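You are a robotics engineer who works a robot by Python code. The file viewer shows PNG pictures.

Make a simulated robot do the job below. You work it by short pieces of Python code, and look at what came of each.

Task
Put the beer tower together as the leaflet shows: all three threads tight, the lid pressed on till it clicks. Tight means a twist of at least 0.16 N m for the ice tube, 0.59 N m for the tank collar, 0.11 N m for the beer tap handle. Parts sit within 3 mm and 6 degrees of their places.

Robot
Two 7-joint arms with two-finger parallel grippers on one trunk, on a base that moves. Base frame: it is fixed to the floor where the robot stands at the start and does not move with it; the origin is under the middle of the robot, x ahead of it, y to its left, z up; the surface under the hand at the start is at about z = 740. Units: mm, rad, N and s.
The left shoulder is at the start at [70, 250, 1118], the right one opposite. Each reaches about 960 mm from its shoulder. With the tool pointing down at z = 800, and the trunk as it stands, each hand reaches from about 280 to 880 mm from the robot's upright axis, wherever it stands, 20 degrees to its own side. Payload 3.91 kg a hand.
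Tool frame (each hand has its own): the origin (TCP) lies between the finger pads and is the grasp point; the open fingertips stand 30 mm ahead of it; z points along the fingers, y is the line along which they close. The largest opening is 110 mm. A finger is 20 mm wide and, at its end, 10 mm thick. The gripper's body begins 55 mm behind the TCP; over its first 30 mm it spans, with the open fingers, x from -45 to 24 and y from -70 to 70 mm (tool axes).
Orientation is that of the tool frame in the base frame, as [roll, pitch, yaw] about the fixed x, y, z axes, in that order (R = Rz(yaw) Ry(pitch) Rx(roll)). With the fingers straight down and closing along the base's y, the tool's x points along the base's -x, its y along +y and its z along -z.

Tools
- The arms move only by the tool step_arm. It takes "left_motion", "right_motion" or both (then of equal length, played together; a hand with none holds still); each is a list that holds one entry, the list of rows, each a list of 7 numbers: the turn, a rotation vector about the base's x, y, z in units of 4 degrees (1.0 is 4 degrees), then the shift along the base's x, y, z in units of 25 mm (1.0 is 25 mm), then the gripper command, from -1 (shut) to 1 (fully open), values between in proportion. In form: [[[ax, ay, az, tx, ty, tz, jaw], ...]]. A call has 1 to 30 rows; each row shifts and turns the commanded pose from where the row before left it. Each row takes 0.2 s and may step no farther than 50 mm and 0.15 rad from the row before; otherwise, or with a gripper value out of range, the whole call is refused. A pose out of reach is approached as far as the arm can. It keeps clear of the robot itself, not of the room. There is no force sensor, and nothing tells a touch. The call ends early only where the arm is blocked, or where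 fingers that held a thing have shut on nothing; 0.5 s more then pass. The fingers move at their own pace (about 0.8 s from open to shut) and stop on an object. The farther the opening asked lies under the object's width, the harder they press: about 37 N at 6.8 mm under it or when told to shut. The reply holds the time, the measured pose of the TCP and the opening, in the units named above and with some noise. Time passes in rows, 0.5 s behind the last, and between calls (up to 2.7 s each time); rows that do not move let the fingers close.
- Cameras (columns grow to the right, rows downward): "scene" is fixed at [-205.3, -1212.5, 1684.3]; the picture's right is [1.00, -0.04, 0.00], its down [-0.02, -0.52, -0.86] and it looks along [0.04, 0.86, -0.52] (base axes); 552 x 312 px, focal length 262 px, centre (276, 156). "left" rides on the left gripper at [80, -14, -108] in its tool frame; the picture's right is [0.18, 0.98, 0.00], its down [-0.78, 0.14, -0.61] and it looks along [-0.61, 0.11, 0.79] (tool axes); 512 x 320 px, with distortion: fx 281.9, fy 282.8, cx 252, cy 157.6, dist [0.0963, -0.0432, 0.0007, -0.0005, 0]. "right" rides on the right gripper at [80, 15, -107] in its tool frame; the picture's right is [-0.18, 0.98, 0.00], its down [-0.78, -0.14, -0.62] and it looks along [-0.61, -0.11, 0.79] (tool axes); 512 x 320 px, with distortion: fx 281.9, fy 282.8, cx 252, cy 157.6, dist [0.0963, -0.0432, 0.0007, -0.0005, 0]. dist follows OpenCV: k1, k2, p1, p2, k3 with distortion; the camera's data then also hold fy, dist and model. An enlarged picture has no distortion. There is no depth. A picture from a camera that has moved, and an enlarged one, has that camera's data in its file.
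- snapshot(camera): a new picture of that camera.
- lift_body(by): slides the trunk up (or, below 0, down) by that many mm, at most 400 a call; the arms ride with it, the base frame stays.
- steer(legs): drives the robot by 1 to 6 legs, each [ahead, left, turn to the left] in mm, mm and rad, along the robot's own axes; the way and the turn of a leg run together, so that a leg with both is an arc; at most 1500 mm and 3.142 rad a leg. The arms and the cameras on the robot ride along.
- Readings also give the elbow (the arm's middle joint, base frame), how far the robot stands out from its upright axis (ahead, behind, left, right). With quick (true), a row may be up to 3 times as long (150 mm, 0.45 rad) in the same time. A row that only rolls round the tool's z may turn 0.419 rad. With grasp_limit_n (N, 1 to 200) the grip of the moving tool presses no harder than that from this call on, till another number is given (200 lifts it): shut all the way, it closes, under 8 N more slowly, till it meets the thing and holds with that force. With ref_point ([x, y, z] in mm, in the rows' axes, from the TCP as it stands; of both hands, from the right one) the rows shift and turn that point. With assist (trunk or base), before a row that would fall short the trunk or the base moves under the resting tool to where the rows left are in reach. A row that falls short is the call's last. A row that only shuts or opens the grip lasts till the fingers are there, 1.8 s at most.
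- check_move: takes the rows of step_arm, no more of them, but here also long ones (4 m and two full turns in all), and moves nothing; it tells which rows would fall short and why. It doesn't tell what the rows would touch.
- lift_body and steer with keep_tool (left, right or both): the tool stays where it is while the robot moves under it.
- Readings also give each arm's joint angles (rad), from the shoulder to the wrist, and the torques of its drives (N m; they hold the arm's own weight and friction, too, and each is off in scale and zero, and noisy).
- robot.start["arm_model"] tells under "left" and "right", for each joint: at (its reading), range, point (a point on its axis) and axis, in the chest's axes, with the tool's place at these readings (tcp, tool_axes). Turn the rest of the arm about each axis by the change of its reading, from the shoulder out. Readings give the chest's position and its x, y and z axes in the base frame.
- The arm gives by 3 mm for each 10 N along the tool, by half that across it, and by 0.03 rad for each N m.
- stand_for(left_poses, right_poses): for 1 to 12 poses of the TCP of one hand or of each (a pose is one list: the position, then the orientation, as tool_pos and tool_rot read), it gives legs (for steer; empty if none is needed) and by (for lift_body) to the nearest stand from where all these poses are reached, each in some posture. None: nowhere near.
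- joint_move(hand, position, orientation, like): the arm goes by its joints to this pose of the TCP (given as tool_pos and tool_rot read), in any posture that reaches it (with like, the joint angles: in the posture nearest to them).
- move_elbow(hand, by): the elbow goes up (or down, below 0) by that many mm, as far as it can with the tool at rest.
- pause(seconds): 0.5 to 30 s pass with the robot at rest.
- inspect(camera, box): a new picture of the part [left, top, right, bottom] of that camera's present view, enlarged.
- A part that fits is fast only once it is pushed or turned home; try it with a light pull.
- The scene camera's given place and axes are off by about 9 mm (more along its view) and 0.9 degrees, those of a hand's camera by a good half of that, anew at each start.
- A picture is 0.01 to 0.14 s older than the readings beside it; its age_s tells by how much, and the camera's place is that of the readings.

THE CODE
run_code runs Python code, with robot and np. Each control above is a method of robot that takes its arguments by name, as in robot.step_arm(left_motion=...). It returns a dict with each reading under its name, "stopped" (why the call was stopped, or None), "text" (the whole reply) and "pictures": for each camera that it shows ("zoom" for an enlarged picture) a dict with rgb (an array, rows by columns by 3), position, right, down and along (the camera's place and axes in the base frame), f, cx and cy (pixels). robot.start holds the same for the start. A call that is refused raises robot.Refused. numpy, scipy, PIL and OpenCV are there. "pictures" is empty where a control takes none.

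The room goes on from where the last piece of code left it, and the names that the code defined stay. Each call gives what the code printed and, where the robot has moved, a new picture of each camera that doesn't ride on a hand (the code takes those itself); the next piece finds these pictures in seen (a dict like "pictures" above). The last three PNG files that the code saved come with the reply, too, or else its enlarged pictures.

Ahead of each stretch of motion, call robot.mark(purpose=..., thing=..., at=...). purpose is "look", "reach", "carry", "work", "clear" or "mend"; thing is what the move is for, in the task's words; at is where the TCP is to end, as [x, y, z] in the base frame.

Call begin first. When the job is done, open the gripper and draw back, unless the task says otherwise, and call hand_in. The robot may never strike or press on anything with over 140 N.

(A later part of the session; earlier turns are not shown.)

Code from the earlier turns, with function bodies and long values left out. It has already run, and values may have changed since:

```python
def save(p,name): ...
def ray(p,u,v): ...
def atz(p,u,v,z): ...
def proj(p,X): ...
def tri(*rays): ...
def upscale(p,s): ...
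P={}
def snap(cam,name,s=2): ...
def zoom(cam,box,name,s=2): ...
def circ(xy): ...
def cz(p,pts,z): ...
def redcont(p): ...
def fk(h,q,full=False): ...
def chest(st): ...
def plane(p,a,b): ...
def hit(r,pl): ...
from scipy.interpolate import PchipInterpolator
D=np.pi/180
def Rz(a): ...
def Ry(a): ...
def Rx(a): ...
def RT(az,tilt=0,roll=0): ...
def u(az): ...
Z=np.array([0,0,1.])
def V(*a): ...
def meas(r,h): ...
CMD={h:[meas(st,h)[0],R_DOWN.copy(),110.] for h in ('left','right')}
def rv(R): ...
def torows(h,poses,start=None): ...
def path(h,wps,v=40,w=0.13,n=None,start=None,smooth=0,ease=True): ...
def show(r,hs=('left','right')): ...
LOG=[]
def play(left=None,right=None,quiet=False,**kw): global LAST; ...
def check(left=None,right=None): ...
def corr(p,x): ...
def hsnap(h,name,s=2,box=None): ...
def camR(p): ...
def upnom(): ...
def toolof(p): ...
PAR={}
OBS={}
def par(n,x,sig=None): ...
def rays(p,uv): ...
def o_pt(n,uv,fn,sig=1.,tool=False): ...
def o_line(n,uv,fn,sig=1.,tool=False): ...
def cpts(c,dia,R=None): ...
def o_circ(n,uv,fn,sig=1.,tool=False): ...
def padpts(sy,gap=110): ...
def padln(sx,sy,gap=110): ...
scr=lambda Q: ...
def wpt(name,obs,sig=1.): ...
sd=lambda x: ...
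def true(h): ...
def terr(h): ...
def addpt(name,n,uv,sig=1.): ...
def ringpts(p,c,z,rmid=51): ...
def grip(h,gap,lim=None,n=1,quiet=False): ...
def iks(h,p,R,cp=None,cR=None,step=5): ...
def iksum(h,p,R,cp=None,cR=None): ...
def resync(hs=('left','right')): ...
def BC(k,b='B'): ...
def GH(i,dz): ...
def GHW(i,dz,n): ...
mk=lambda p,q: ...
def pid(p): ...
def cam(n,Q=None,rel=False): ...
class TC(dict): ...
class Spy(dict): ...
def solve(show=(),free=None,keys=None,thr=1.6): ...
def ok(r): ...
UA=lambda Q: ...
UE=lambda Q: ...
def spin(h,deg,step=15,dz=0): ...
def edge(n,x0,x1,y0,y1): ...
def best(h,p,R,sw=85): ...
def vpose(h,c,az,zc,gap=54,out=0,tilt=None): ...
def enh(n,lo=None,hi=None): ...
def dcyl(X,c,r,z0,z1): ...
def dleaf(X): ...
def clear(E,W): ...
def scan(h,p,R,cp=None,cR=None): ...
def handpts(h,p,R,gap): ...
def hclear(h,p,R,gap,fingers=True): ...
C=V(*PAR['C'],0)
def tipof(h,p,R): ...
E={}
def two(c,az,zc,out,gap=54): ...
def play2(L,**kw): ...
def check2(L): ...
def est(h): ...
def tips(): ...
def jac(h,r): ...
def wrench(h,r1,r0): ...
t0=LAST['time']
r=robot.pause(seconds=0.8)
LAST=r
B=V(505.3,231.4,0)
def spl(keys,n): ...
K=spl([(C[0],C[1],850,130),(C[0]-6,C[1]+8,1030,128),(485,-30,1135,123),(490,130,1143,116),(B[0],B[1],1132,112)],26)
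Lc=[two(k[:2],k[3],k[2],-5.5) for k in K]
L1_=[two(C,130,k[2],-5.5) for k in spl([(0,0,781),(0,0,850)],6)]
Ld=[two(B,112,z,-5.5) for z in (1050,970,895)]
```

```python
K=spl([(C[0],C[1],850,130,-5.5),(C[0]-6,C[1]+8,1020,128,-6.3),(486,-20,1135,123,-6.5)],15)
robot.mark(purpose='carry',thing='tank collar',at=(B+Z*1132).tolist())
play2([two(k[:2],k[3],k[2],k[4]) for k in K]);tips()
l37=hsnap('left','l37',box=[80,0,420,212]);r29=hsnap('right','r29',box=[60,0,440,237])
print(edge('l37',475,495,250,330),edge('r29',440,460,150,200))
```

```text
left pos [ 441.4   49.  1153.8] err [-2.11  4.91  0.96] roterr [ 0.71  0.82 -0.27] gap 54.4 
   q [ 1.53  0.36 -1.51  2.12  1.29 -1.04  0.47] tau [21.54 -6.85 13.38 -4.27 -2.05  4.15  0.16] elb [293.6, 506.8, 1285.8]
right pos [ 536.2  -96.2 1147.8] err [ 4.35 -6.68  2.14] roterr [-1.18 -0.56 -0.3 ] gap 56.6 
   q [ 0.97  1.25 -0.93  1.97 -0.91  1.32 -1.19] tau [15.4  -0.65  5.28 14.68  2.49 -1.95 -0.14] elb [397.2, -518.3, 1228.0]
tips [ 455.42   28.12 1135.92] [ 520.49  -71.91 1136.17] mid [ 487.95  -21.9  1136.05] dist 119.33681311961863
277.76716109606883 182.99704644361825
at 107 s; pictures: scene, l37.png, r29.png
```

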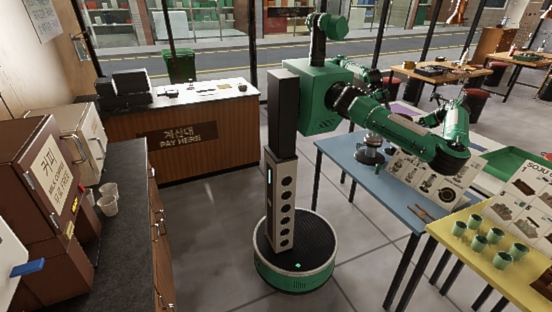

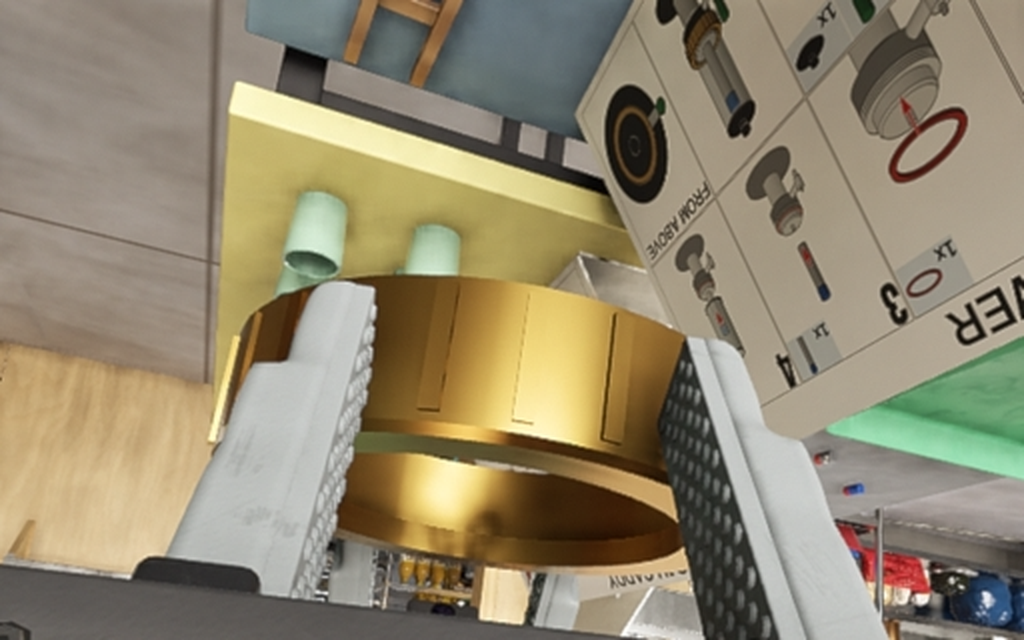

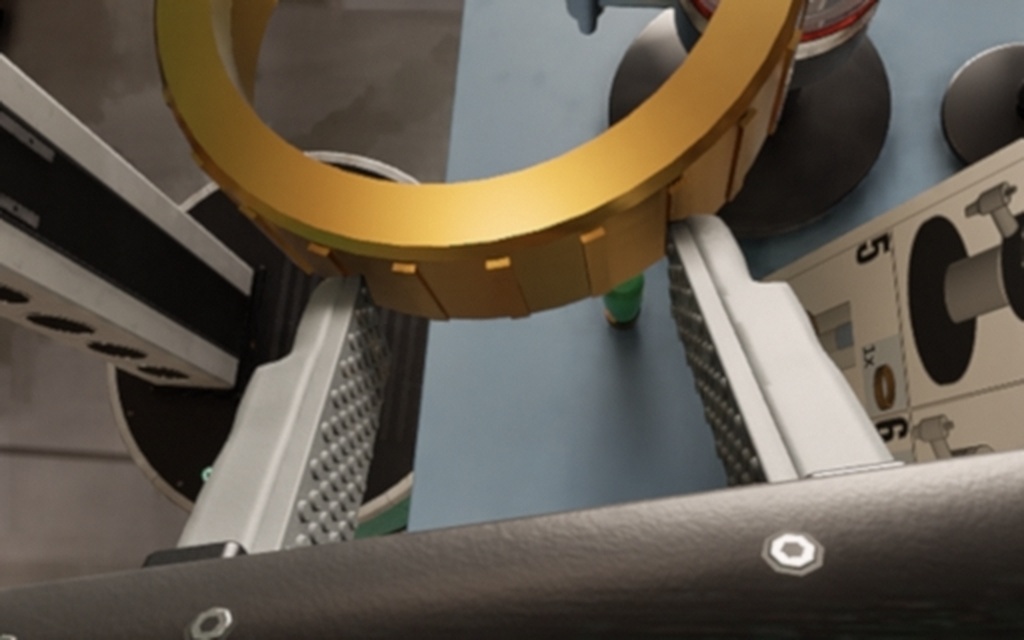

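```python
K=spl([(486,-20,1135,123),(492,130,1141,116),(B[0]-2,B[1]+1.5,1126,112)],13)
play2([two(k[:2],k[3],k[2],-6.5) for k in K]);tips()
l38=hsnap('left','l38',box=[110,40,390,215]);r30=hsnap('right','r30',box=[100,0,380,175]);s13=zoom('scene',[340,85,432,137],'s13')
```

```text
left pos [ 473.5  311.8 1144.6] err [-0.85  7.77  0.76] roterr [ 0.55  0.5  -0.13] gap 53.9 
   q [ 1.43  0.89 -1.39  1.92  1.85 -1.11 -0.58] tau [20.25 -9.44 11.69  3.8   2.03  3.84  0.24] elb [124.6, 628.8, 1262.4]
right pos [ 538.   150.2 1135.8] err [ 2.97 -5.83 -0.86] roterr [-1.12 -0.23 -0.14] gap 56.5 
   q [ 1.15  0.71 -1.12  1.87 -1.35  1.05 -0.62] tau [25.18 -9.51  6.27 11.76  1.18 -3.79 -0.17] elb [514.8, -339.8, 1174.3]
tips [ 482.64  288.69 1126.8 ] [ 527.59  177.35 1124.96] mid [ 505.12  233.02 1125.88] dist 120.09116821051421
at 110 s; pictures: scene, l38.png, r30.png, s13.png
```

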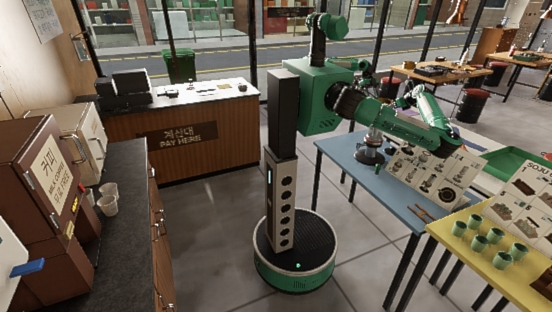

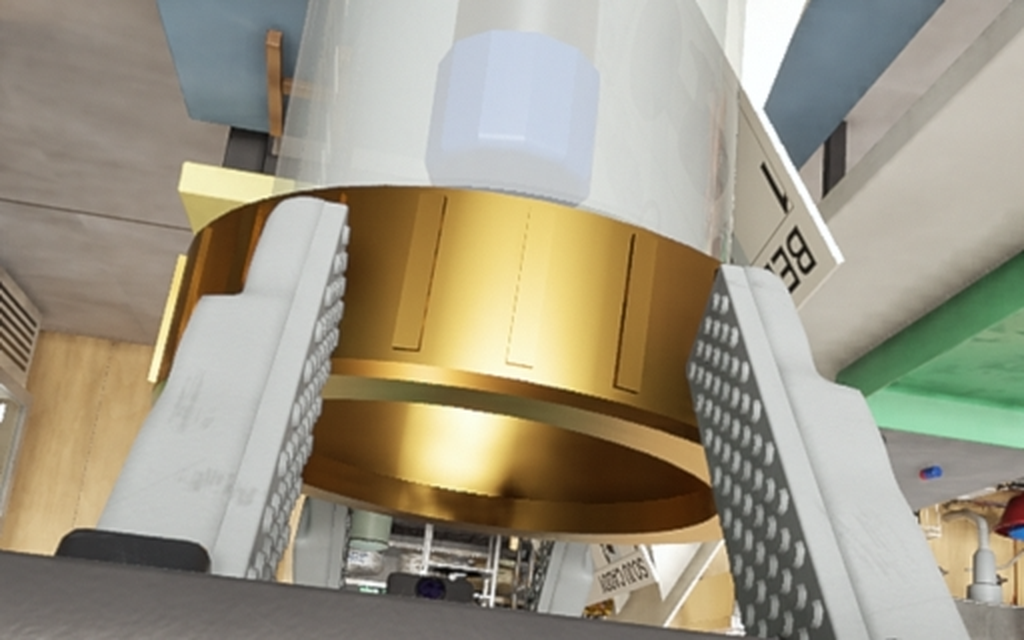

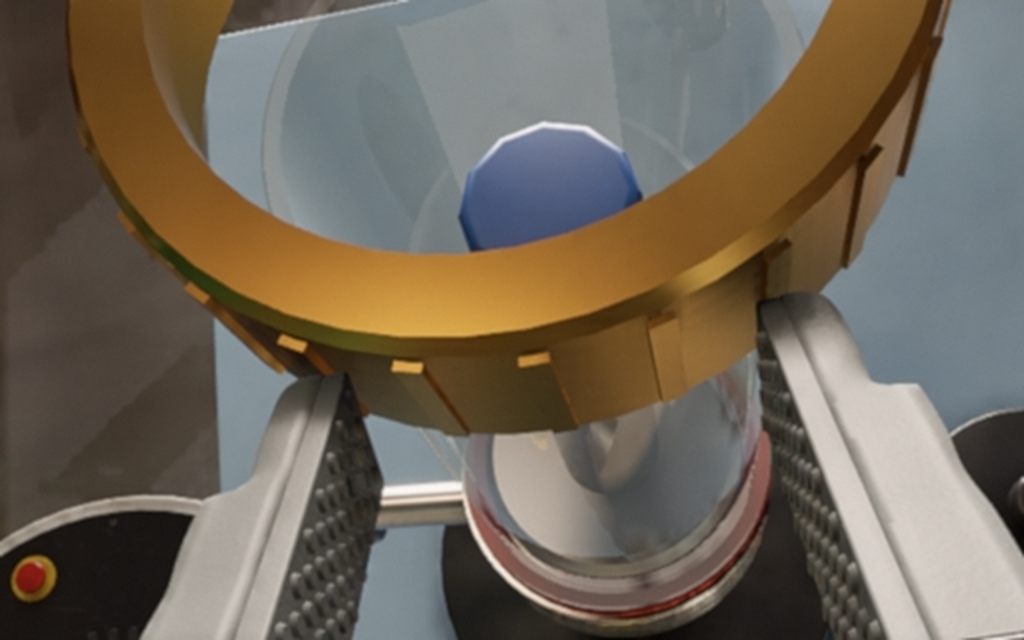

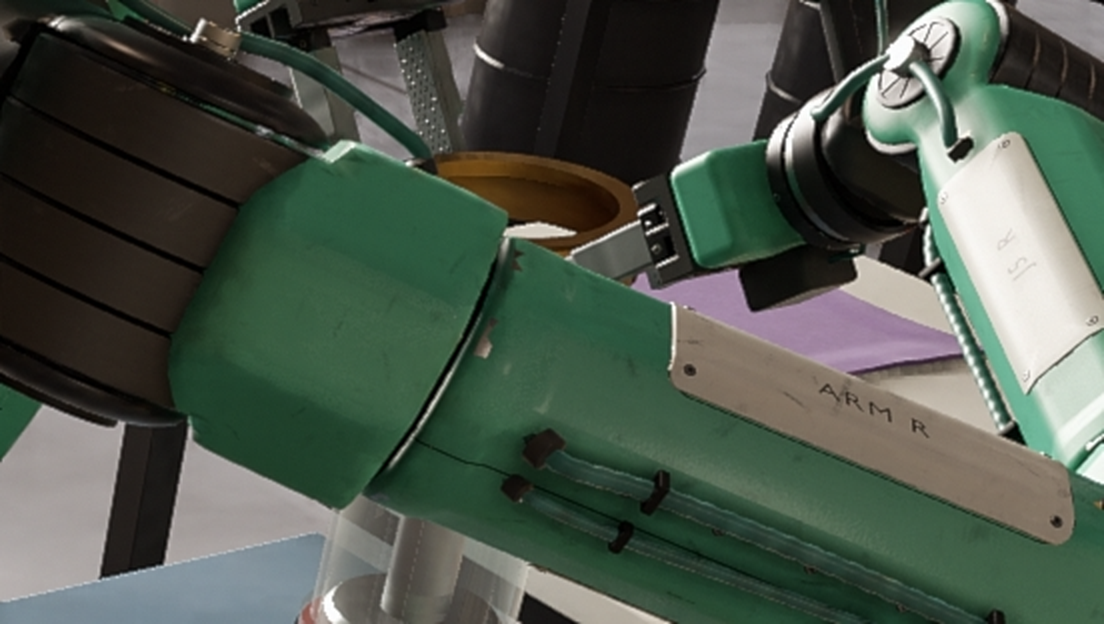

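```python
def colfn(k,dz,dia): return lambda Q:(Q[k][:3]-dz*np.r_[Q[k][3:5],1],dia,np.r_[Q[k][3:5],1])
par('k1',[505,233,1135,0,0]);par('T2',[505.3,231.4],[2,2])
KK={}
KK['a']=o_circ('r30',[(143,10),(160,90),(205,163),(270,215),(350,245),(440,255),(540,243),(640,205),(730,142),(795,67),(832,3)],colfn('k1',0,103.7))
KK['b']=o_circ('r30',[(68,30),(80,125),(125,215),(200,285),(300,335),(410,357),(530,350),(660,312),(770,245),(860,158),(922,50)],colfn('k1',2.2,131.9))
KK['c']=o_circ('r30',[(400,425),(490,434),(580,425),(670,398),(740,360)],colfn('k1',32.1,131.9),2)
KK['d']=o_circ('l38',[(200,231),(250,204),(340,186),(430,186),(530,196),(630,221),(710,257)],colfn('k1',32.1,131.9),1.5)
KK['e']=o_circ('l38',[(330,400),(420,403),(520,418),(620,445),(700,480),(700,524),(620,534),(520,532),(420,520),(320,491)],colfn('k1',0,103.7),1.5)
KK['f']=o_circ('r30',[(292,15),(270,75),(261,150),(268,205),(783,3),(802,45)],lambda Q:(np.r_[Q['T2'],1092.5],101.6))
KK['g']=o_line('l38',[(308,10),(275,172),(738,95),(733,255)],lambda Q:(np.r_[Q['T2'],0],Z,50.8),1.5)
KK['h']=o_circ('r30',[(459,216),(469,174),(501,140),(546,122),(592,126),(626,153),(642,193)],lambda Q:(np.r_[Q['T2'],1064.5],38.1),2)
KK['i']=o_line('l38',[(441,62),(426,155),(599,72),(591,180)],lambda Q:(np.r_[Q['T2'],0],Z,19),3)
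def fitK(KK,free,pics):
    for k,f in KK.items():OBS['tmp'+k]=f
    for n in pics:P[n]['pid']=pid(P[n])
    solve(free,free=list(free)+[P[n]['pid'] for n in pics],keys=['tmp'+k for k in KK],thr=1.2)
    for k in KK:del OBS['tmp'+k]
fitK(KK,['k1','T2'],['r30','l38']);print(PAR['k1'][3:]/D,PAR['T2']-PAR['k1'][:2])
print('flange',cz(cam('r30'),[(464,505),(490,572),(545,621),(620,638),(690,624),(745,577)],880))
print('leaf corner',tri(ray(cam('l38'),845,262),ray(cam('l29'),665,592)))
```

```text
k1 [ 504.65  232.55 1135.07   -0.03   -0.  ] +- [0.53 0.55 0.41 0.   0.  ]
T2 [504.68 232.33] +- [0.56 0.63]
{'tmpf': 3.3}
[-1.75 -0.11] [ 0.03 -0.22]
flange (array([506.96, 228.24]), np.float64(119.37757043474168), np.float64(0.3841747654310431))
leaf corner (array([ 686.85,  157.37, 1001.68]), [0.3, 0.3])
at 110 s; pictures: none, as the robot has not moved
```

```python
print(KK['f'](PAR),KK['g'](PAR),KK['h'](PAR),KK['i'](PAR))
RLEV=Ry(1.7)
def two(c,az,zc,out,gap=54,lev=None):
    o={};m=V(c[0],c[1],zc);L=RLEV if lev is None else lev
    for h,a_ in (('left',az),('right',az-180)):
        p,R,g_=vpose(h,c,a_,zc,gap,out);o[h]=(m+L@(p-m)-E[h],L@R,g_)
    return o
cc=V(B[0]-2-.25,B[1]+1.5-.2)
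robot.mark(purpose='carry',thing='tank collar',at=(B+Z*900).tolist())
play2([two(cc,112,z,-6.5,lev=Ry(1.7*f_)) for z,f_ in ((1122,.3),(1113,.7),(1103,1),(1096,1))]);tips()
l39=hsnap('left','l39',box=[110,40,390,215]);r31=hsnap('right','r31',box=[100,0,380,175])
```

```text
[-7.42 -2.7   0.63  1.06  1.27 -0.2 ] [-1.48 -0.02 -1.15  1.53] [ 0.34  1.27  1.79  1.15  0.1  -0.08 -1.49] [-0.13  0.3  -1.04 -0.23]
left pos [ 474.9  312.2 1115.9] err [0.27 8.37 1.18] roterr [ 0.64  0.52 -0.4 ] gap 54.2 
   q [ 1.38  0.88 -1.4   1.9   1.84 -1.1  -0.61] tau [20.31 -8.28 11.92  4.65  1.97  3.69  0.21] elb [125.8, 627.4, 1252.2]
right pos [ 540.1  150.9 1107.2] err [ 5.02 -4.93  1.46] roterr [-0.98 -0.34 -0.33] gap 56.5 
   q [ 1.1   0.71 -1.13  1.84 -1.35  1.03 -0.66] tau [24.04 -8.88  5.73 13.12  1.11 -3.53 -0.18] elb [505.4, -343.5, 1158.7]
tips [ 483.33  288.57 1097.38] [ 528.49  177.34 1096.41] mid [ 505.91  232.96 1096.9 ] dist 120.05361769053438
at 111 s; pictures: scene, l39.png, r31.png
```

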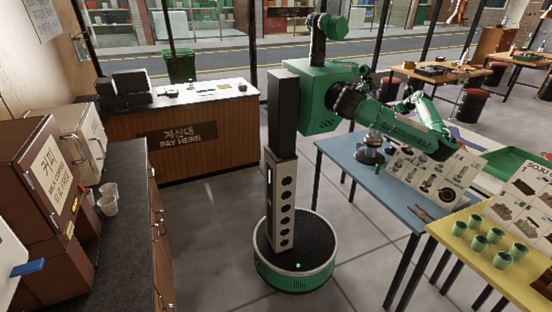

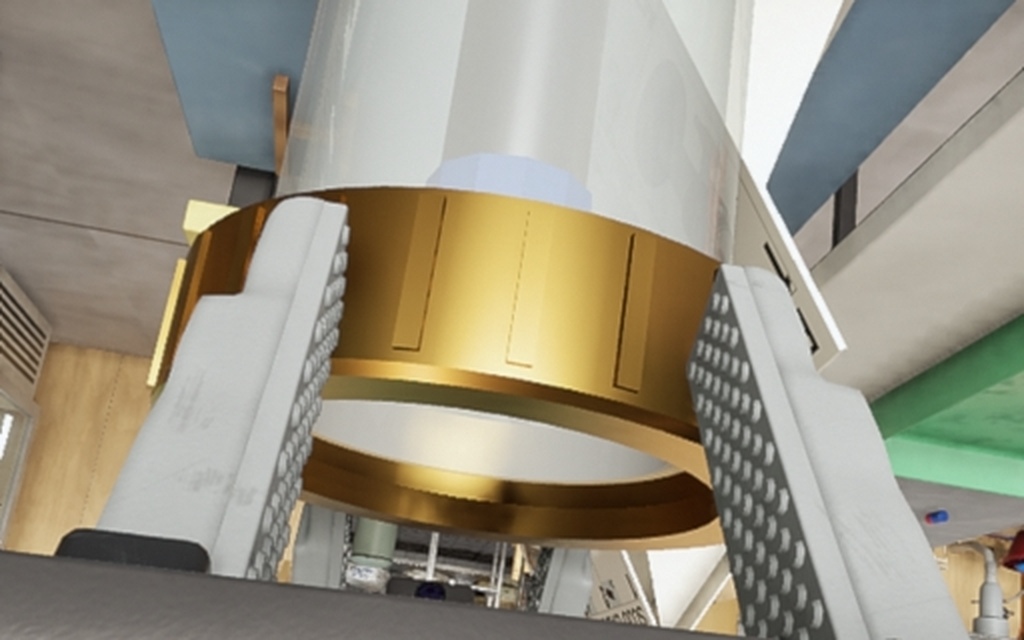

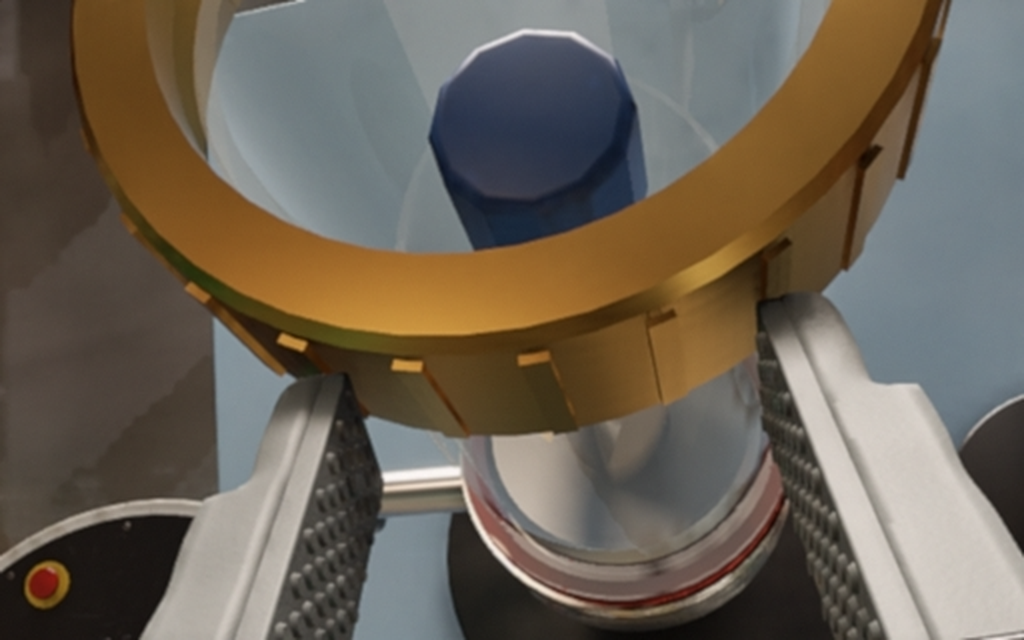

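```python
par('k1',[505,233,1106,0,0]);par('T2',[505.3,231.4],[2,2]);par('U2',[505.3,231.4],[2,2])
KK={}
KK['a']=o_circ('r31',[(146,10),(162,90),(206,163),(270,214),(350,244),(440,254),(540,241),(640,203),(730,140),(795,66),(831,3)],colfn('k1',0,103.7))
KK['b']=o_circ('r31',[(71,30),(82,125),(126,215),(200,284),(300,334),(410,355),(530,348),(660,310),(770,243),(860,157),(922,50)],colfn('k1',2.2,131.9))
KK['d']=o_circ('l39',[(200,233),(250,205),(340,187),(430,186),(530,197),(630,222),(710,257)],colfn('k1',32.1,131.9),1.5)
KK['e']=o_circ('l39',[(330,400),(420,404),(520,419),(620,447),(700,481),(700,526),(620,540),(520,538),(420,525),(320,497)],colfn('k1',0,103.7),1.5)
KK['f']=o_circ('l39',[(320,437),(390,463),(480,479),(570,485),(650,480),(680,471)],lambda Q:(np.r_[Q['T2'],Q['tz'][0]],100.5),2);par('tz',[1092.5],[1])
KK['g']=o_line('l39',[(316,10),(280,175),(753,10),(733,255)],lambda Q:(np.r_[Q['T2'],0],Z,50.8),1.5)
KK['h']=o_circ('r31',[(429,137),(440,88),(477,49),(528,29),(580,33),(617,61)],lambda Q:(np.r_[Q['U2'],1064.5],38.1),2)
KK['j']=o_circ('r31',[(200,10),(192,65),(197,130)],lambda Q:(np.r_[Q['T2'],Q['tz'][0]],101.6),2)
fitK(KK,['k1','T2','U2','tz'],['r31','l39']);print(PAR['k1'][3:]/D,PAR['T2']-PAR['k1'][:2],PAR['U2']-PAR['k1'][:2])
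r32=hsnap('right','r32',box=[120,0,205,53]);enh('r32');r33=hsnap('right','r33',box=[275,0,360,53])
```

```text
k1 [ 505.09  232.28 1106.37   -0.01    0.01] +- [0.51 0.55 0.49 0.   0.  ]
T2 [505.12 230.71] +- [0.58 0.77]
U2 [504.88 231.35] +- [0.62 0.75]
tz [1092.92] +- [0.51]
{'tmpb': 1.3}
[-0.56  0.59] [ 0.02 -1.57] [-0.22 -0.93]
at 111 s; pictures: r32.png, r32e.png, r33.png
```

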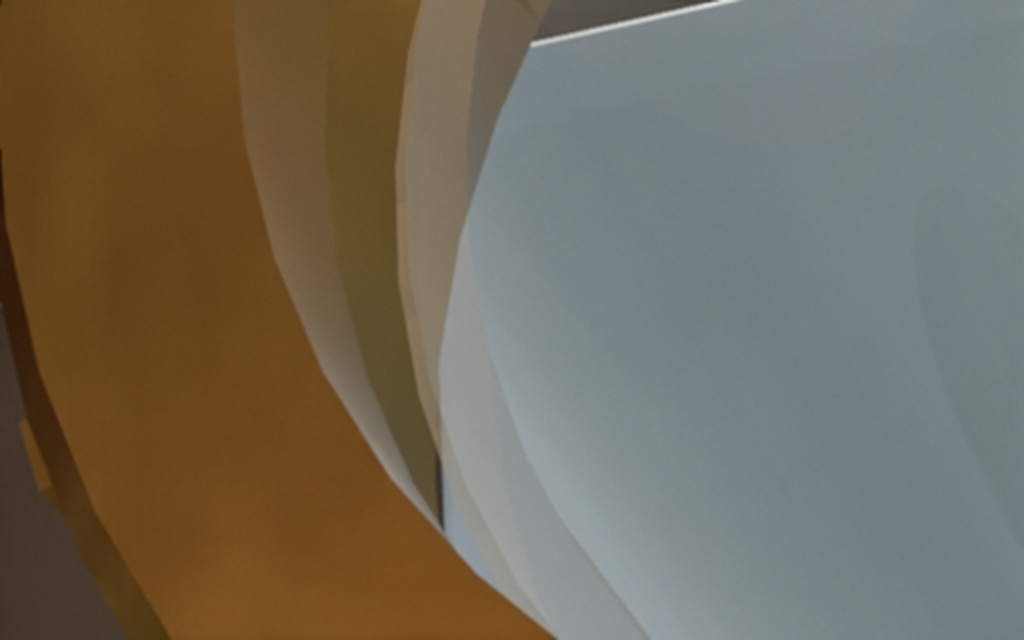

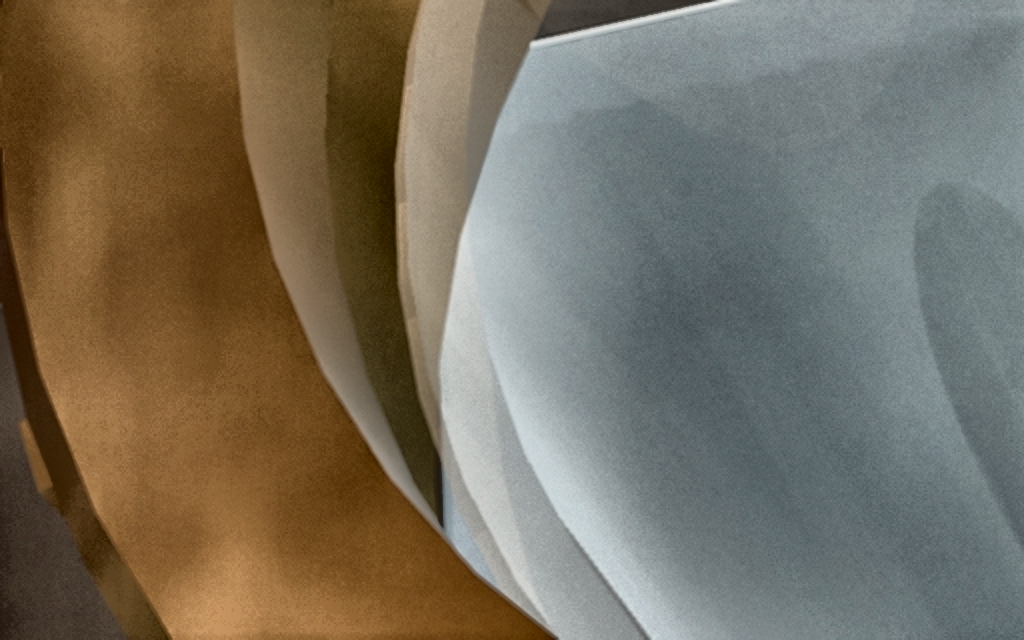

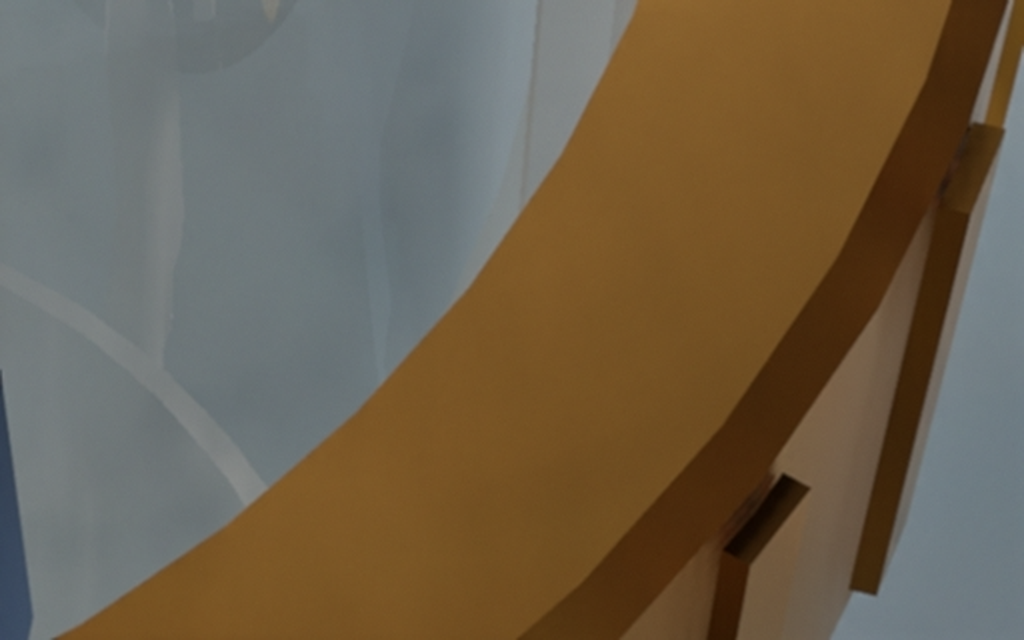

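```python
cc=cc+V(-.2,-1.1)
play2([two(cc,112,z,-6.5) for z in (1094,1091,1088,1085,1082)]);tips()
l40=hsnap('left','l40',box=[110,40,390,215]);r34=hsnap('right','r34',box=[100,0,380,175])
```

```text
left pos [ 474.4  311.9 1102.3] err [-0.03  9.17  1.58] roterr [ 0.59  0.5  -0.45] gap 54.2 
   q [ 1.38  0.87 -1.43  1.9   1.83 -1.07 -0.62] tau [ 20.73 -10.21  12.19   4.18   1.95   4.01   0.21] elb [125.1, 627.2, 1246.9]
right pos [ 539.5  149.8 1093.5] err [ 4.62 -4.93  1.76] roterr [-1.1  -0.35 -0.4 ] gap 56.5 
   q [ 1.07  0.71 -1.14  1.84 -1.36  1.02 -0.67] tau [23.72 -9.05  6.12 15.12  1.31 -3.49 -0.19] elb [500.8, -341.8, 1156.6]
tips [ 482.79  289.07 1084.02] [ 528.03  177.31 1082.89] mid [ 505.41  233.19 1083.45] dist 120.5716784877776
at 113 s; pictures: scene, l40.png, r34.png
```

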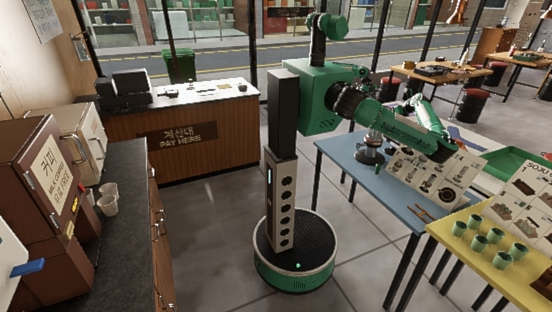

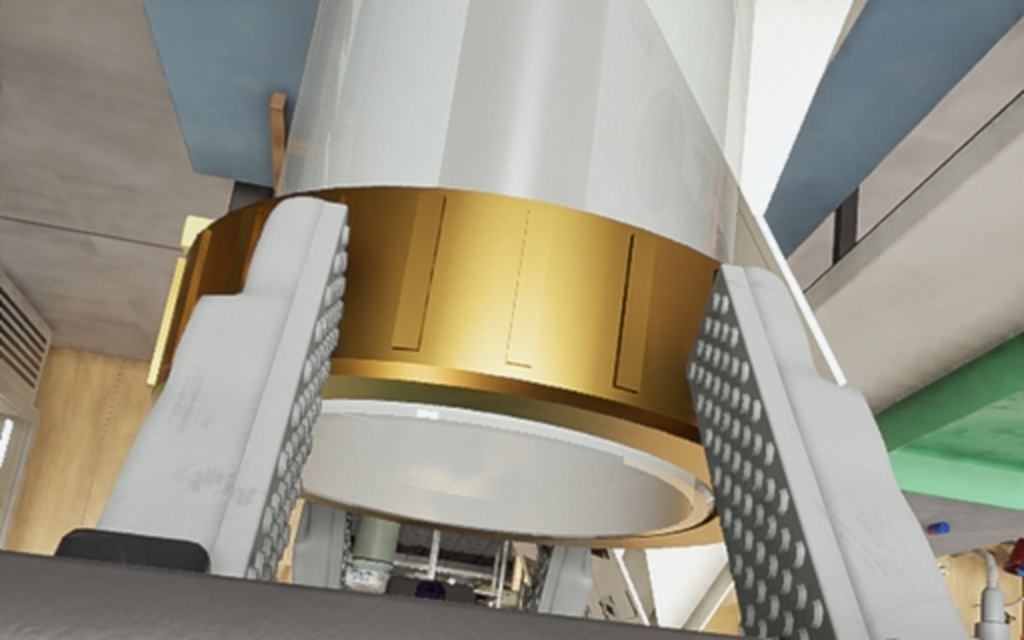

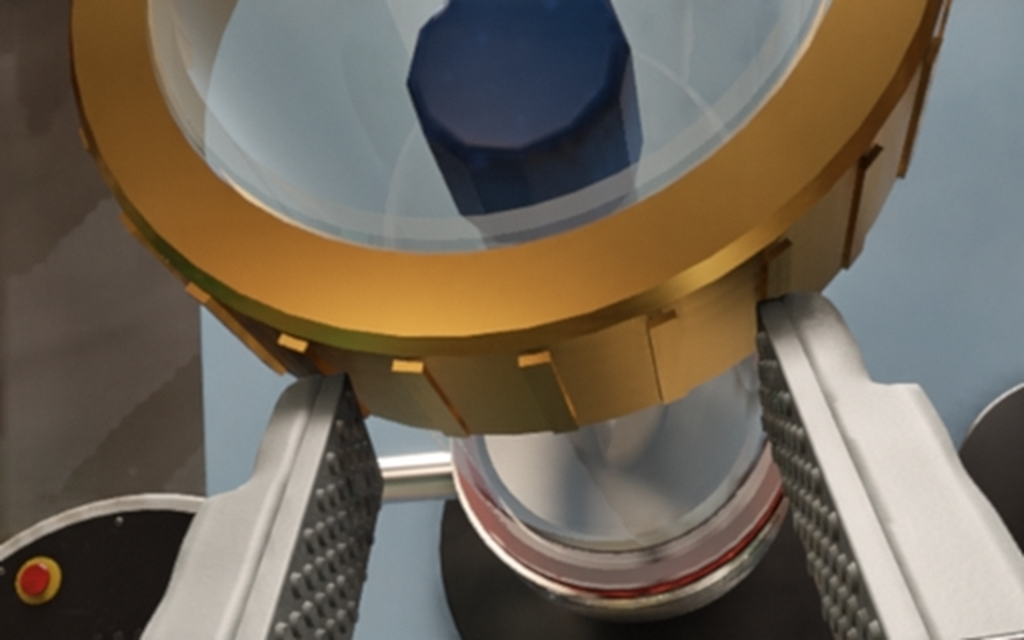

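```python
def handpts(h,p,R,gap):
    sy=-14 if h=='left' else 14
    S_=[(0,s_*(gap/2+7),z,12) for s_ in(1,-1) for z in (-50,-30,-10,10,20)]+[(x,y,z,8) for x in(-38,-10,17) for y in(-63,-32,0,32,63) for z in(-62,-95)]+[(90,sy,-120,33),(50,0,-125,20),(0,0,-135,45),(0,0,-190,58),(-40,0,-105,30)]
    S_=np.array(S_,float);return p+S_[:,:3]@R.T,S_[:,3]
for az in (112,108,104):
    x=two(cc,az,893,-6.5);print(az,hclear('right',*x['right'],fingers=False),scan('right',*x['right'][:2]))
K=spl([(cc[0],cc[1],1082,112),(cc[0]-.3,cc[1]-.5,922,108)],14)
play2([two(k[:2],k[3],k[2],-6.5) for k in K]);tips();cc=K[-1][:2]
l41=hsnap('left','l41',box=[80,0,420,212]);r35=hsnap('right','r35',box=[100,0,380,175]);s14=zoom('scene',[330,112,422,164],'s14')
```

```text
112 {'tank': 40, 'tap': 138, 'handle': 102, 'leaf': 17, 'table': 162} 45:126/77 60:126/77 75:126/77 90:126/77 105:126/77 120:126/77
108 {'tank': 39, 'tap': 132, 'handle': 103, 'leaf': 27, 'table': 162} 45:126/92 60:126/92 75:126/92 90:126/92 105:126/92 120:126/92
104 {'tank': 39, 'tap': 126, 'handle': 103, 'leaf': 37, 'table': 162} 45:126/106 60:126/106 75:126/106 90:126/106 105:126/106 120:126/106
left pos [478.1 312.7 940.5] err [-1.25  8.57 -0.06] roterr [ 0.7   0.73 -0.16] gap 54.1 
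   q [ 1.15  0.8  -1.53  1.72  1.75 -0.92 -0.87] tau [20.54 -8.86 11.35  8.04  2.28  2.76  0.19] elb [134.0, 608.1, 1180.9]
right pos [531.8 145.7 931. ] err [ 2.67 -6.55 -0.9 ] roterr [-0.96 -0.23  0.27] gap 56.6 
   q [ 0.84  0.68 -1.22  1.71 -1.48  0.82 -0.85] tau [22.54 -8.13  5.53 17.28  0.99 -2.81 -0.13] elb [463.0, -345.4, 1083.2]
tips [485.08 288.39 922.63] [522.82 172.98 920.52] mid [503.95 230.68 921.57] dist 121.4389848207987
at 116 s; pictures: scene, l41.png, r35.png, s14.png
```

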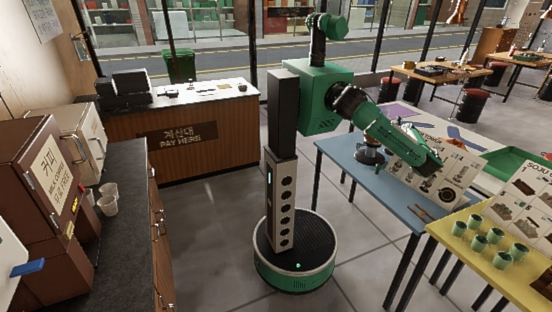

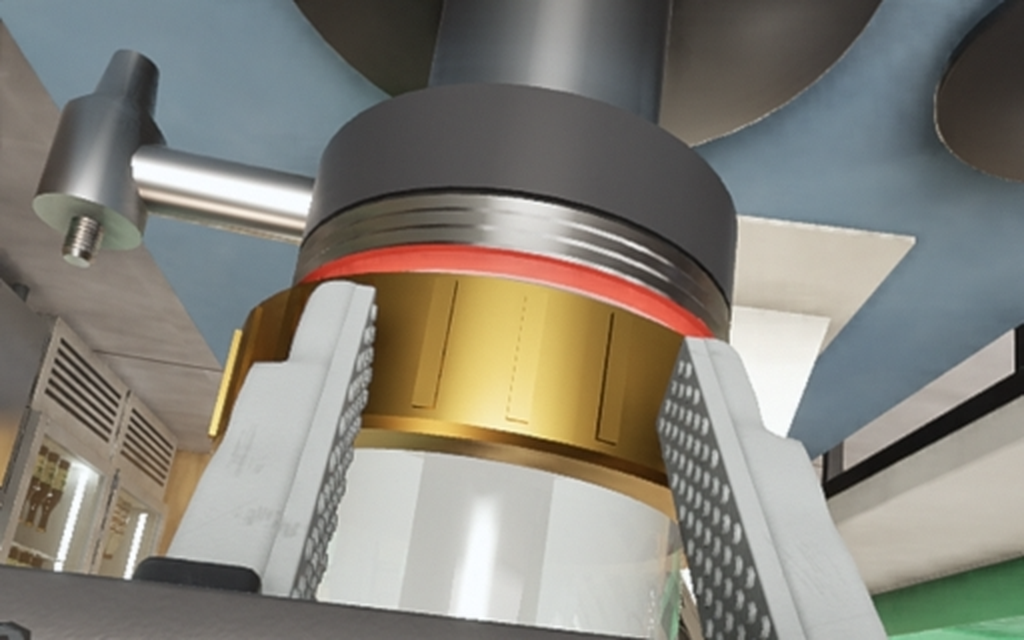

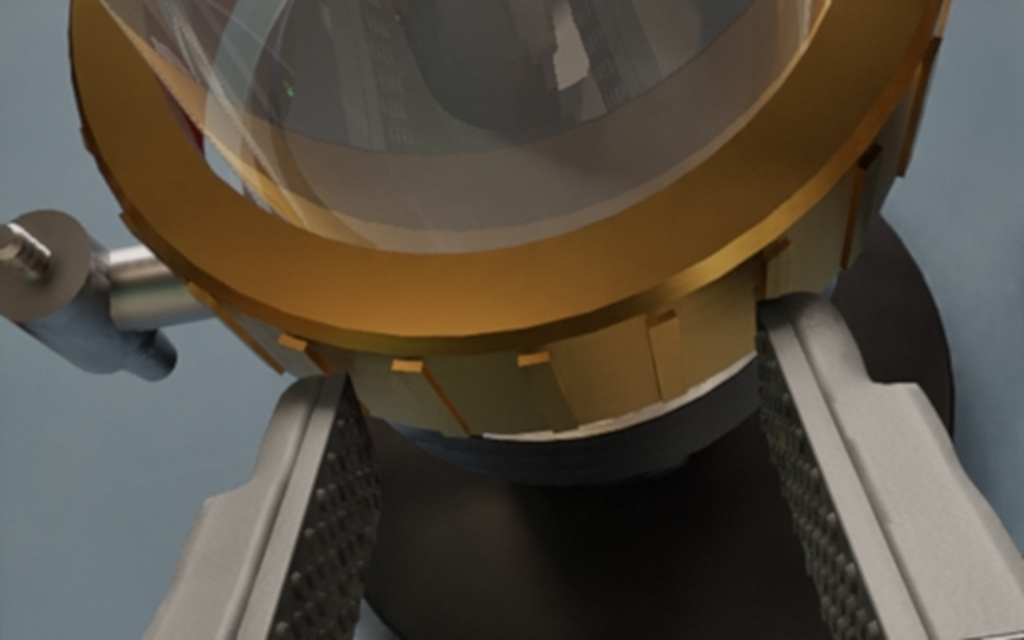

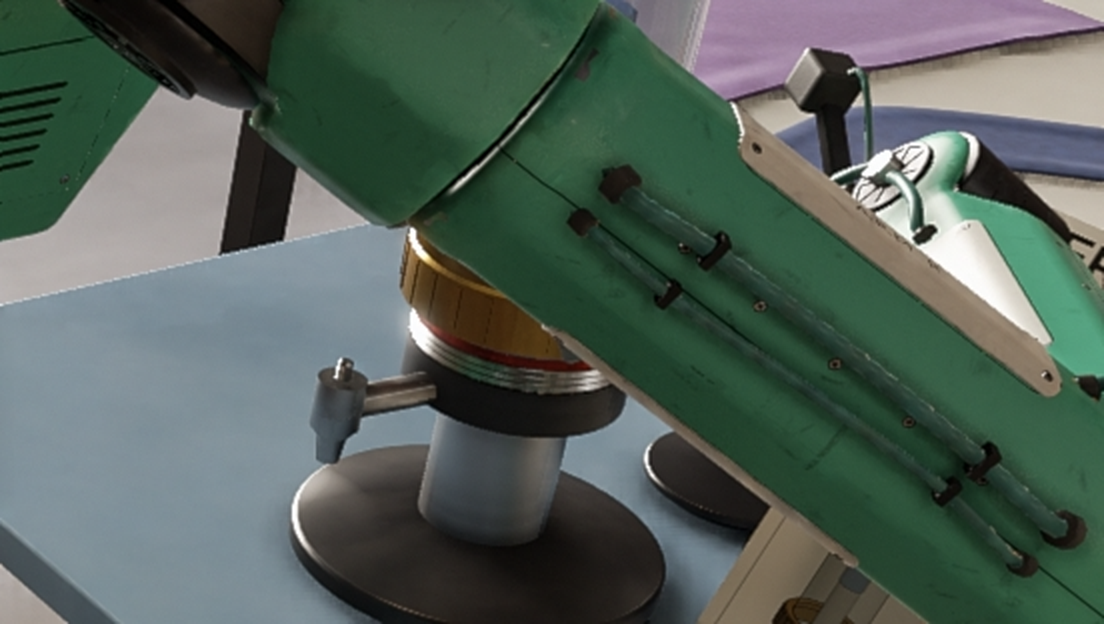

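```python
par('k1',[505,231,931,0,0]);par('B2',[505.5,231],[1.5,1.5]);par('hb',[847,118]);par('ht',[876,118]);par('tap2',[398.5,200],[3,3]);par('ttap2',[872,26]);par('tst2',[882])
KK={}
KK['a']=o_circ('r35',[(165,95),(206,161),(270,213),(350,243),(440,253),(540,241),(640,203),(730,140),(795,66),(831,3)],colfn('k1',0,103.7))
KK['b']=o_circ('r35',[(69,30),(81,125),(126,215),(200,285),(300,335),(410,356),(530,349),(660,311),(770,244),(860,157),(922,50)],colfn('k1',2.2,131.9))
KK['d']=o_circ('l41',[(252,307),(290,286),(380,273),(460,276),(540,287),(620,310),(680,335)],colfn('k1',32.1,131.9),1.5)
KK['f']=o_circ('l41',[(325,149),(370,107),(450,85),(540,86),(630,111),(700,155),(736,210)],BC('hb','B2'),1.5)
KK['g']=o_circ('l41',[(306,234),(360,203),(450,187),(540,195),(630,225),(700,270),(728,303)],BC('ht','B2'),1.5)
KK['h']=o_circ('l41',[(330,262),(400,246),(480,245),(560,260),(640,290)],BC('bfl','B2'),3)
KK['i']=o_circ('r35',[(400,435),(470,472),(560,485),(650,474),(720,443)],BC('hb','B2'),2)
KK['j']=lambda Q:(Q['hb'][1:]-Q['ht'][1:])/.3
KK['k']=o_circ('l41',[(33,205),(55,193),(95,200),(130,219),(142,241),(120,251),(50,227)],BC('ttap2','tap2'),1.5)
KK['l']=o_circ('r35',[(15,218),(50,210),(82,228),(91,265),(72,302),(35,321),(5,316)],BC('ttap2','tap2'),1.5)
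KK['m']=o_pt('l41',(76,261),lambda Q:np.r_[Q['tap2'],Q['tst2']],2)
KK['n']=o_pt('r35',(6,247),lambda Q:np.r_[Q['tap2'],Q['tst2']],3)
fitK(KK,['k1','B2','hb','ht','tap2','ttap2','tst2'],['r35','l41']);print(PAR['k1'][3:]/D,PAR['B2']-PAR['k1'][:2])
```

```text
k1 [503.55 229.93 931.99  -0.    -0.02] +- [0.51 0.61 0.34 0.01 0.01]
B2 [505.21 229.5 ] +- [0.55 0.54]
hb [848.55 116.38] +- [0.48 0.6 ]
ht [875.43 116.39] +- [0.43 0.61]
tap2 [397.89 197.32] +- [0.58 0.65]
ttap2 [872.32  25.97] +- [0.39 0.31]
tst2 [882.92] +- [0.55]
{'tmpn': 1.8}
[-0.1  -0.96] [ 1.66 -0.42]
at 116 s; pictures: none, as the robot has not moved
```

```python
RLEV=Rx(-.8)@RLEV;cc=cc+V(1.6,-.3)
robot.mark(purpose='carry',thing='tank collar',at=(B+Z*900).tolist())
play2([two(cc,108,z,-6.5) for z in (920,916,912,908,905,902,900)]);tips()
l42=hsnap('left','l42',box=[80,0,420,212]);r36=hsnap('right','r36',box=[100,0,380,175]);s15=zoom('scene',[330,112,422,164],'s15')
```

```text
left pos [480.2 313.4 919.4] err [-0.75  9.32  1.9 ] roterr [ 0.75  0.61 -0.44] gap 54.0 
   q [ 1.11  0.78 -1.52  1.68  1.76 -0.9  -0.93] tau [20.37 -8.06 11.99  6.83  2.2   2.79  0.22] elb [137.3, 606.1, 1164.1]
right pos [533.2 146.5 914.6] err [ 2.47 -5.59  3.6 ] roterr [-0.48 -0.35 -0.41] gap 56.0 
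   q [ 0.82  0.67 -1.22  1.68 -1.49  0.81 -0.88] tau [19.52 -6.81  3.77 13.18  0.61 -1.83 -0.04] elb [459.9, -341.3, 1078.8]
tips [487.02 289.38 901.57] [524.09 174.32 904.03] mid [505.55 231.85 902.8 ] dist 120.90330663910518
at 118 s; pictures: scene, l42.png, r36.png, s15.png
```

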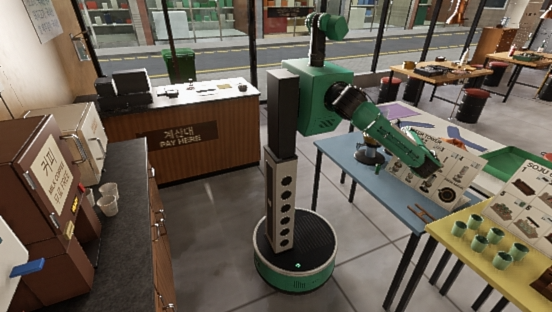

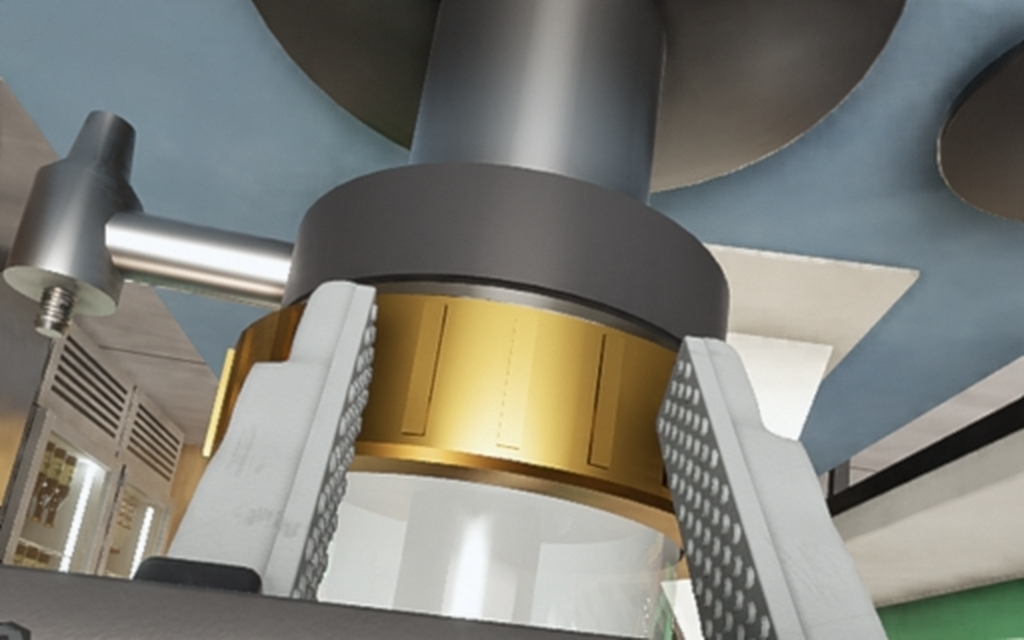

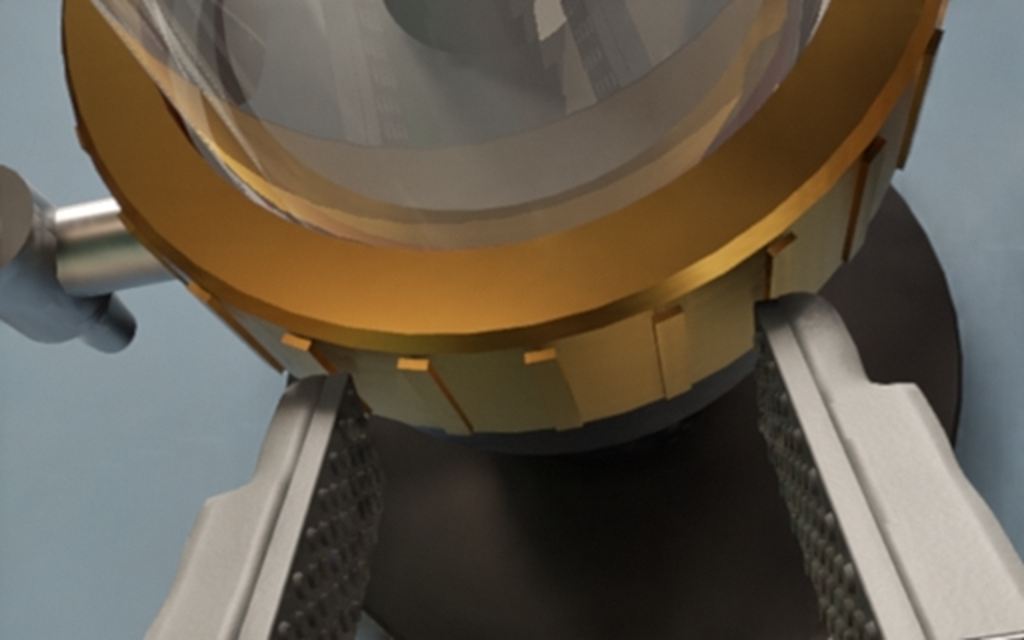

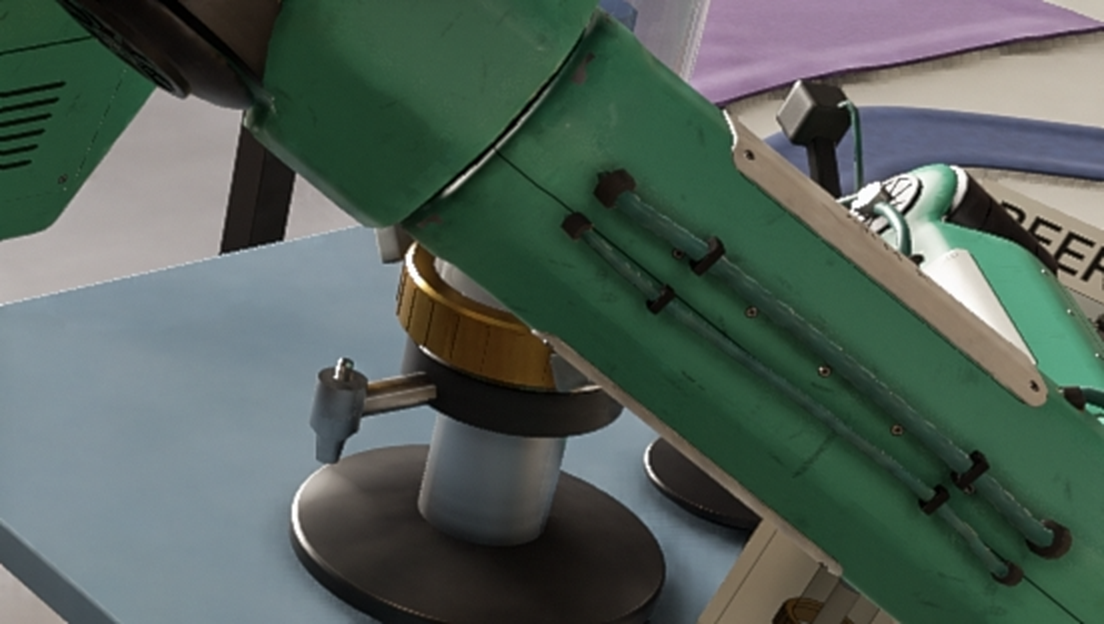

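```python
par('k1',[505,231,914,0,0]);par('B2',[505.5,231],[1.5,1.5])
KK={}
KK['a']=o_circ('r36',[(163,95),(203,157),(268,208),(350,238),(440,248),(540,236),(640,198),(730,135),(795,62),(829,3)],colfn('k1',0,103.7))
KK['b']=o_circ('r36',[(62,30),(78,125),(124,213),(200,284),(300,333),(410,353),(530,346),(660,308),(770,239),(860,153),(922,45)],colfn('k1',2.2,131.9))
KK['d']=o_circ('l42',[(245,328),(285,307),(380,293),(460,297),(540,308),(620,329),(675,350)],colfn('k1',32.1,131.9),1.5)
KK['e']=o_circ('l42',[(365,443),(440,448),(520,461),(600,479),(660,498)],colfn('k1',2.2,131.9),1.5)
KK['f']=o_circ('l42',[(305,212),(350,181),(430,163),(520,167),(620,192),(690,231),(726,280)],BC('hb','B2'),1.5)
KK['g']=o_circ('l42',[(390,275),(460,276),(540,286),(620,308),(675,335)],BC('ht','B2'),1.5)
KK['i']=o_circ('r36',[(450,440),(550,454),(640,443),(720,407)],BC('hb','B2'),2)
fitK(KK,['k1','B2'],['r36','l42']);print(PAR['k1'][3:]/D,PAR['B2']-PAR['k1'][:2])
check2([two(cc,a_,900,-6.5) for a_ in range(103,10,-5)])
for a_ in (70,60,50,40,30,20):
    x=two(cc,a_,897,-6.5);print(a_,scan('left',*x['left'][:2]),hclear('left',*x['left'],fingers=False),hclear('right',*x['right']))
for a_ in range(-160,-221,-10):print(a_,hclear('right',*vpose('right',B,a_,897)),hclear('left',*vpose('left',B,a_,897)))
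```

```text
k1 [504.78 231.59 915.83   0.01  -0.01] +- [0.55 0.55 0.26 0.   0.01]
B2 [505.74 231.25] +- [0.56 0.58]
{'tmpi': 1.3}
[ 0.35 -0.46] [ 0.95 -0.34]
every row is in reach
70 45:83/230 60:87/230 75:89/230 90:90/230 105:90/230 120:89/230 {'tank': 27, 'tap': 169, 'handle': 298, 'leaf': 150, 'table': 178} {'tank': 12, 'tap': 32, 'handle': 109, 'leaf': 100, 'table': 146}
60 45:70/206 60:77/206 75:81/206 90:83/206 105:83/206 120:82/206 {'tank': 28, 'tap': 179, 'handle': 289, 'leaf': 132, 'table': 177} {'tank': 12, 'tap': 22, 'handle': 109, 'leaf': 112, 'table': 146}
50 45:52/180 60:60/180 75:65/180 90:68/180 105:68/180 120:67/180 {'tank': 28, 'tap': 189, 'handle': 280, 'leaf': 113, 'table': 176} {'tank': 12, 'tap': 16, 'handle': 113, 'leaf': 124, 'table': 146}
40 45:28/153 60:37/153 75:42/153 90:45/153 105:46/153 120:46/153 {'tank': 29, 'tap': 197, 'handle': 269, 'leaf': 96, 'table': 175} {'tank': 13, 'tap': 15, 'handle': 122, 'leaf': 136, 'table': 147}
30 60:9/125 75:14/125 90:18/125 105:20/125 120:21/125 {'tank': 29, 'tap': 202, 'handle': 258, 'leaf': 79, 'table': 175} {'tank': 12, 'tap': 18, 'handle': 128, 'leaf': 148, 'table': 147}
20 60:-22/95 75:-16/95 90:-11/95 105:-7/95 120:-4/95 {'tank': 30, 'tap': 205, 'handle': 247, 'leaf': 58, 'table': 175} {'tank': 12, 'tap': 26, 'handle': 136, 'leaf': 160, 'table': 147}
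-160 {'tank': 18, 'tap': 21, 'handle': 134, 'leaf': 163, 'table': 145} {'tank': 18, 'tap': 25, 'handle': 136, 'leaf': 165, 'table': 148}
-170 {'tank': 18, 'tap': 17, 'handle': 144, 'leaf': 175, 'table': 145} {'tank': 18, 'tap': 21, 'handle': 147, 'leaf': 176, 'table': 148}
-180 {'tank': 18, 'tap': 10, 'handle': 156, 'leaf': 186, 'table': 145} {'tank': 18, 'tap': 13, 'handle': 158, 'leaf': 187, 'table': 148}
-190 {'tank': 18, 'tap': 9, 'handle': 168, 'leaf': 195, 'table': 145} {'tank': 18, 'tap': 12, 'handle': 170, 'leaf': 196, 'table': 148}
-200 {'tank': 18, 'tap': 14, 'handle': 180, 'leaf': 204, 'table': 145} {'tank': 18, 'tap': 16, 'handle': 181, 'leaf': 205, 'table': 148}
-210 {'tank': 18, 'tap': 24, 'handle': 191, 'leaf': 211, 'table': 145} {'tank': 18, 'tap': 26, 'handle': 193, 'leaf': 212, 'table': 148}
-220 {'tank': 18, 'tap': 37, 'handle': 203, 'leaf': 217, 'table': 145} {'tank': 18, 'tap': 38, 'handle': 204, 'leaf': 217, 'table': 148}
at 118 s; pictures: scene
```

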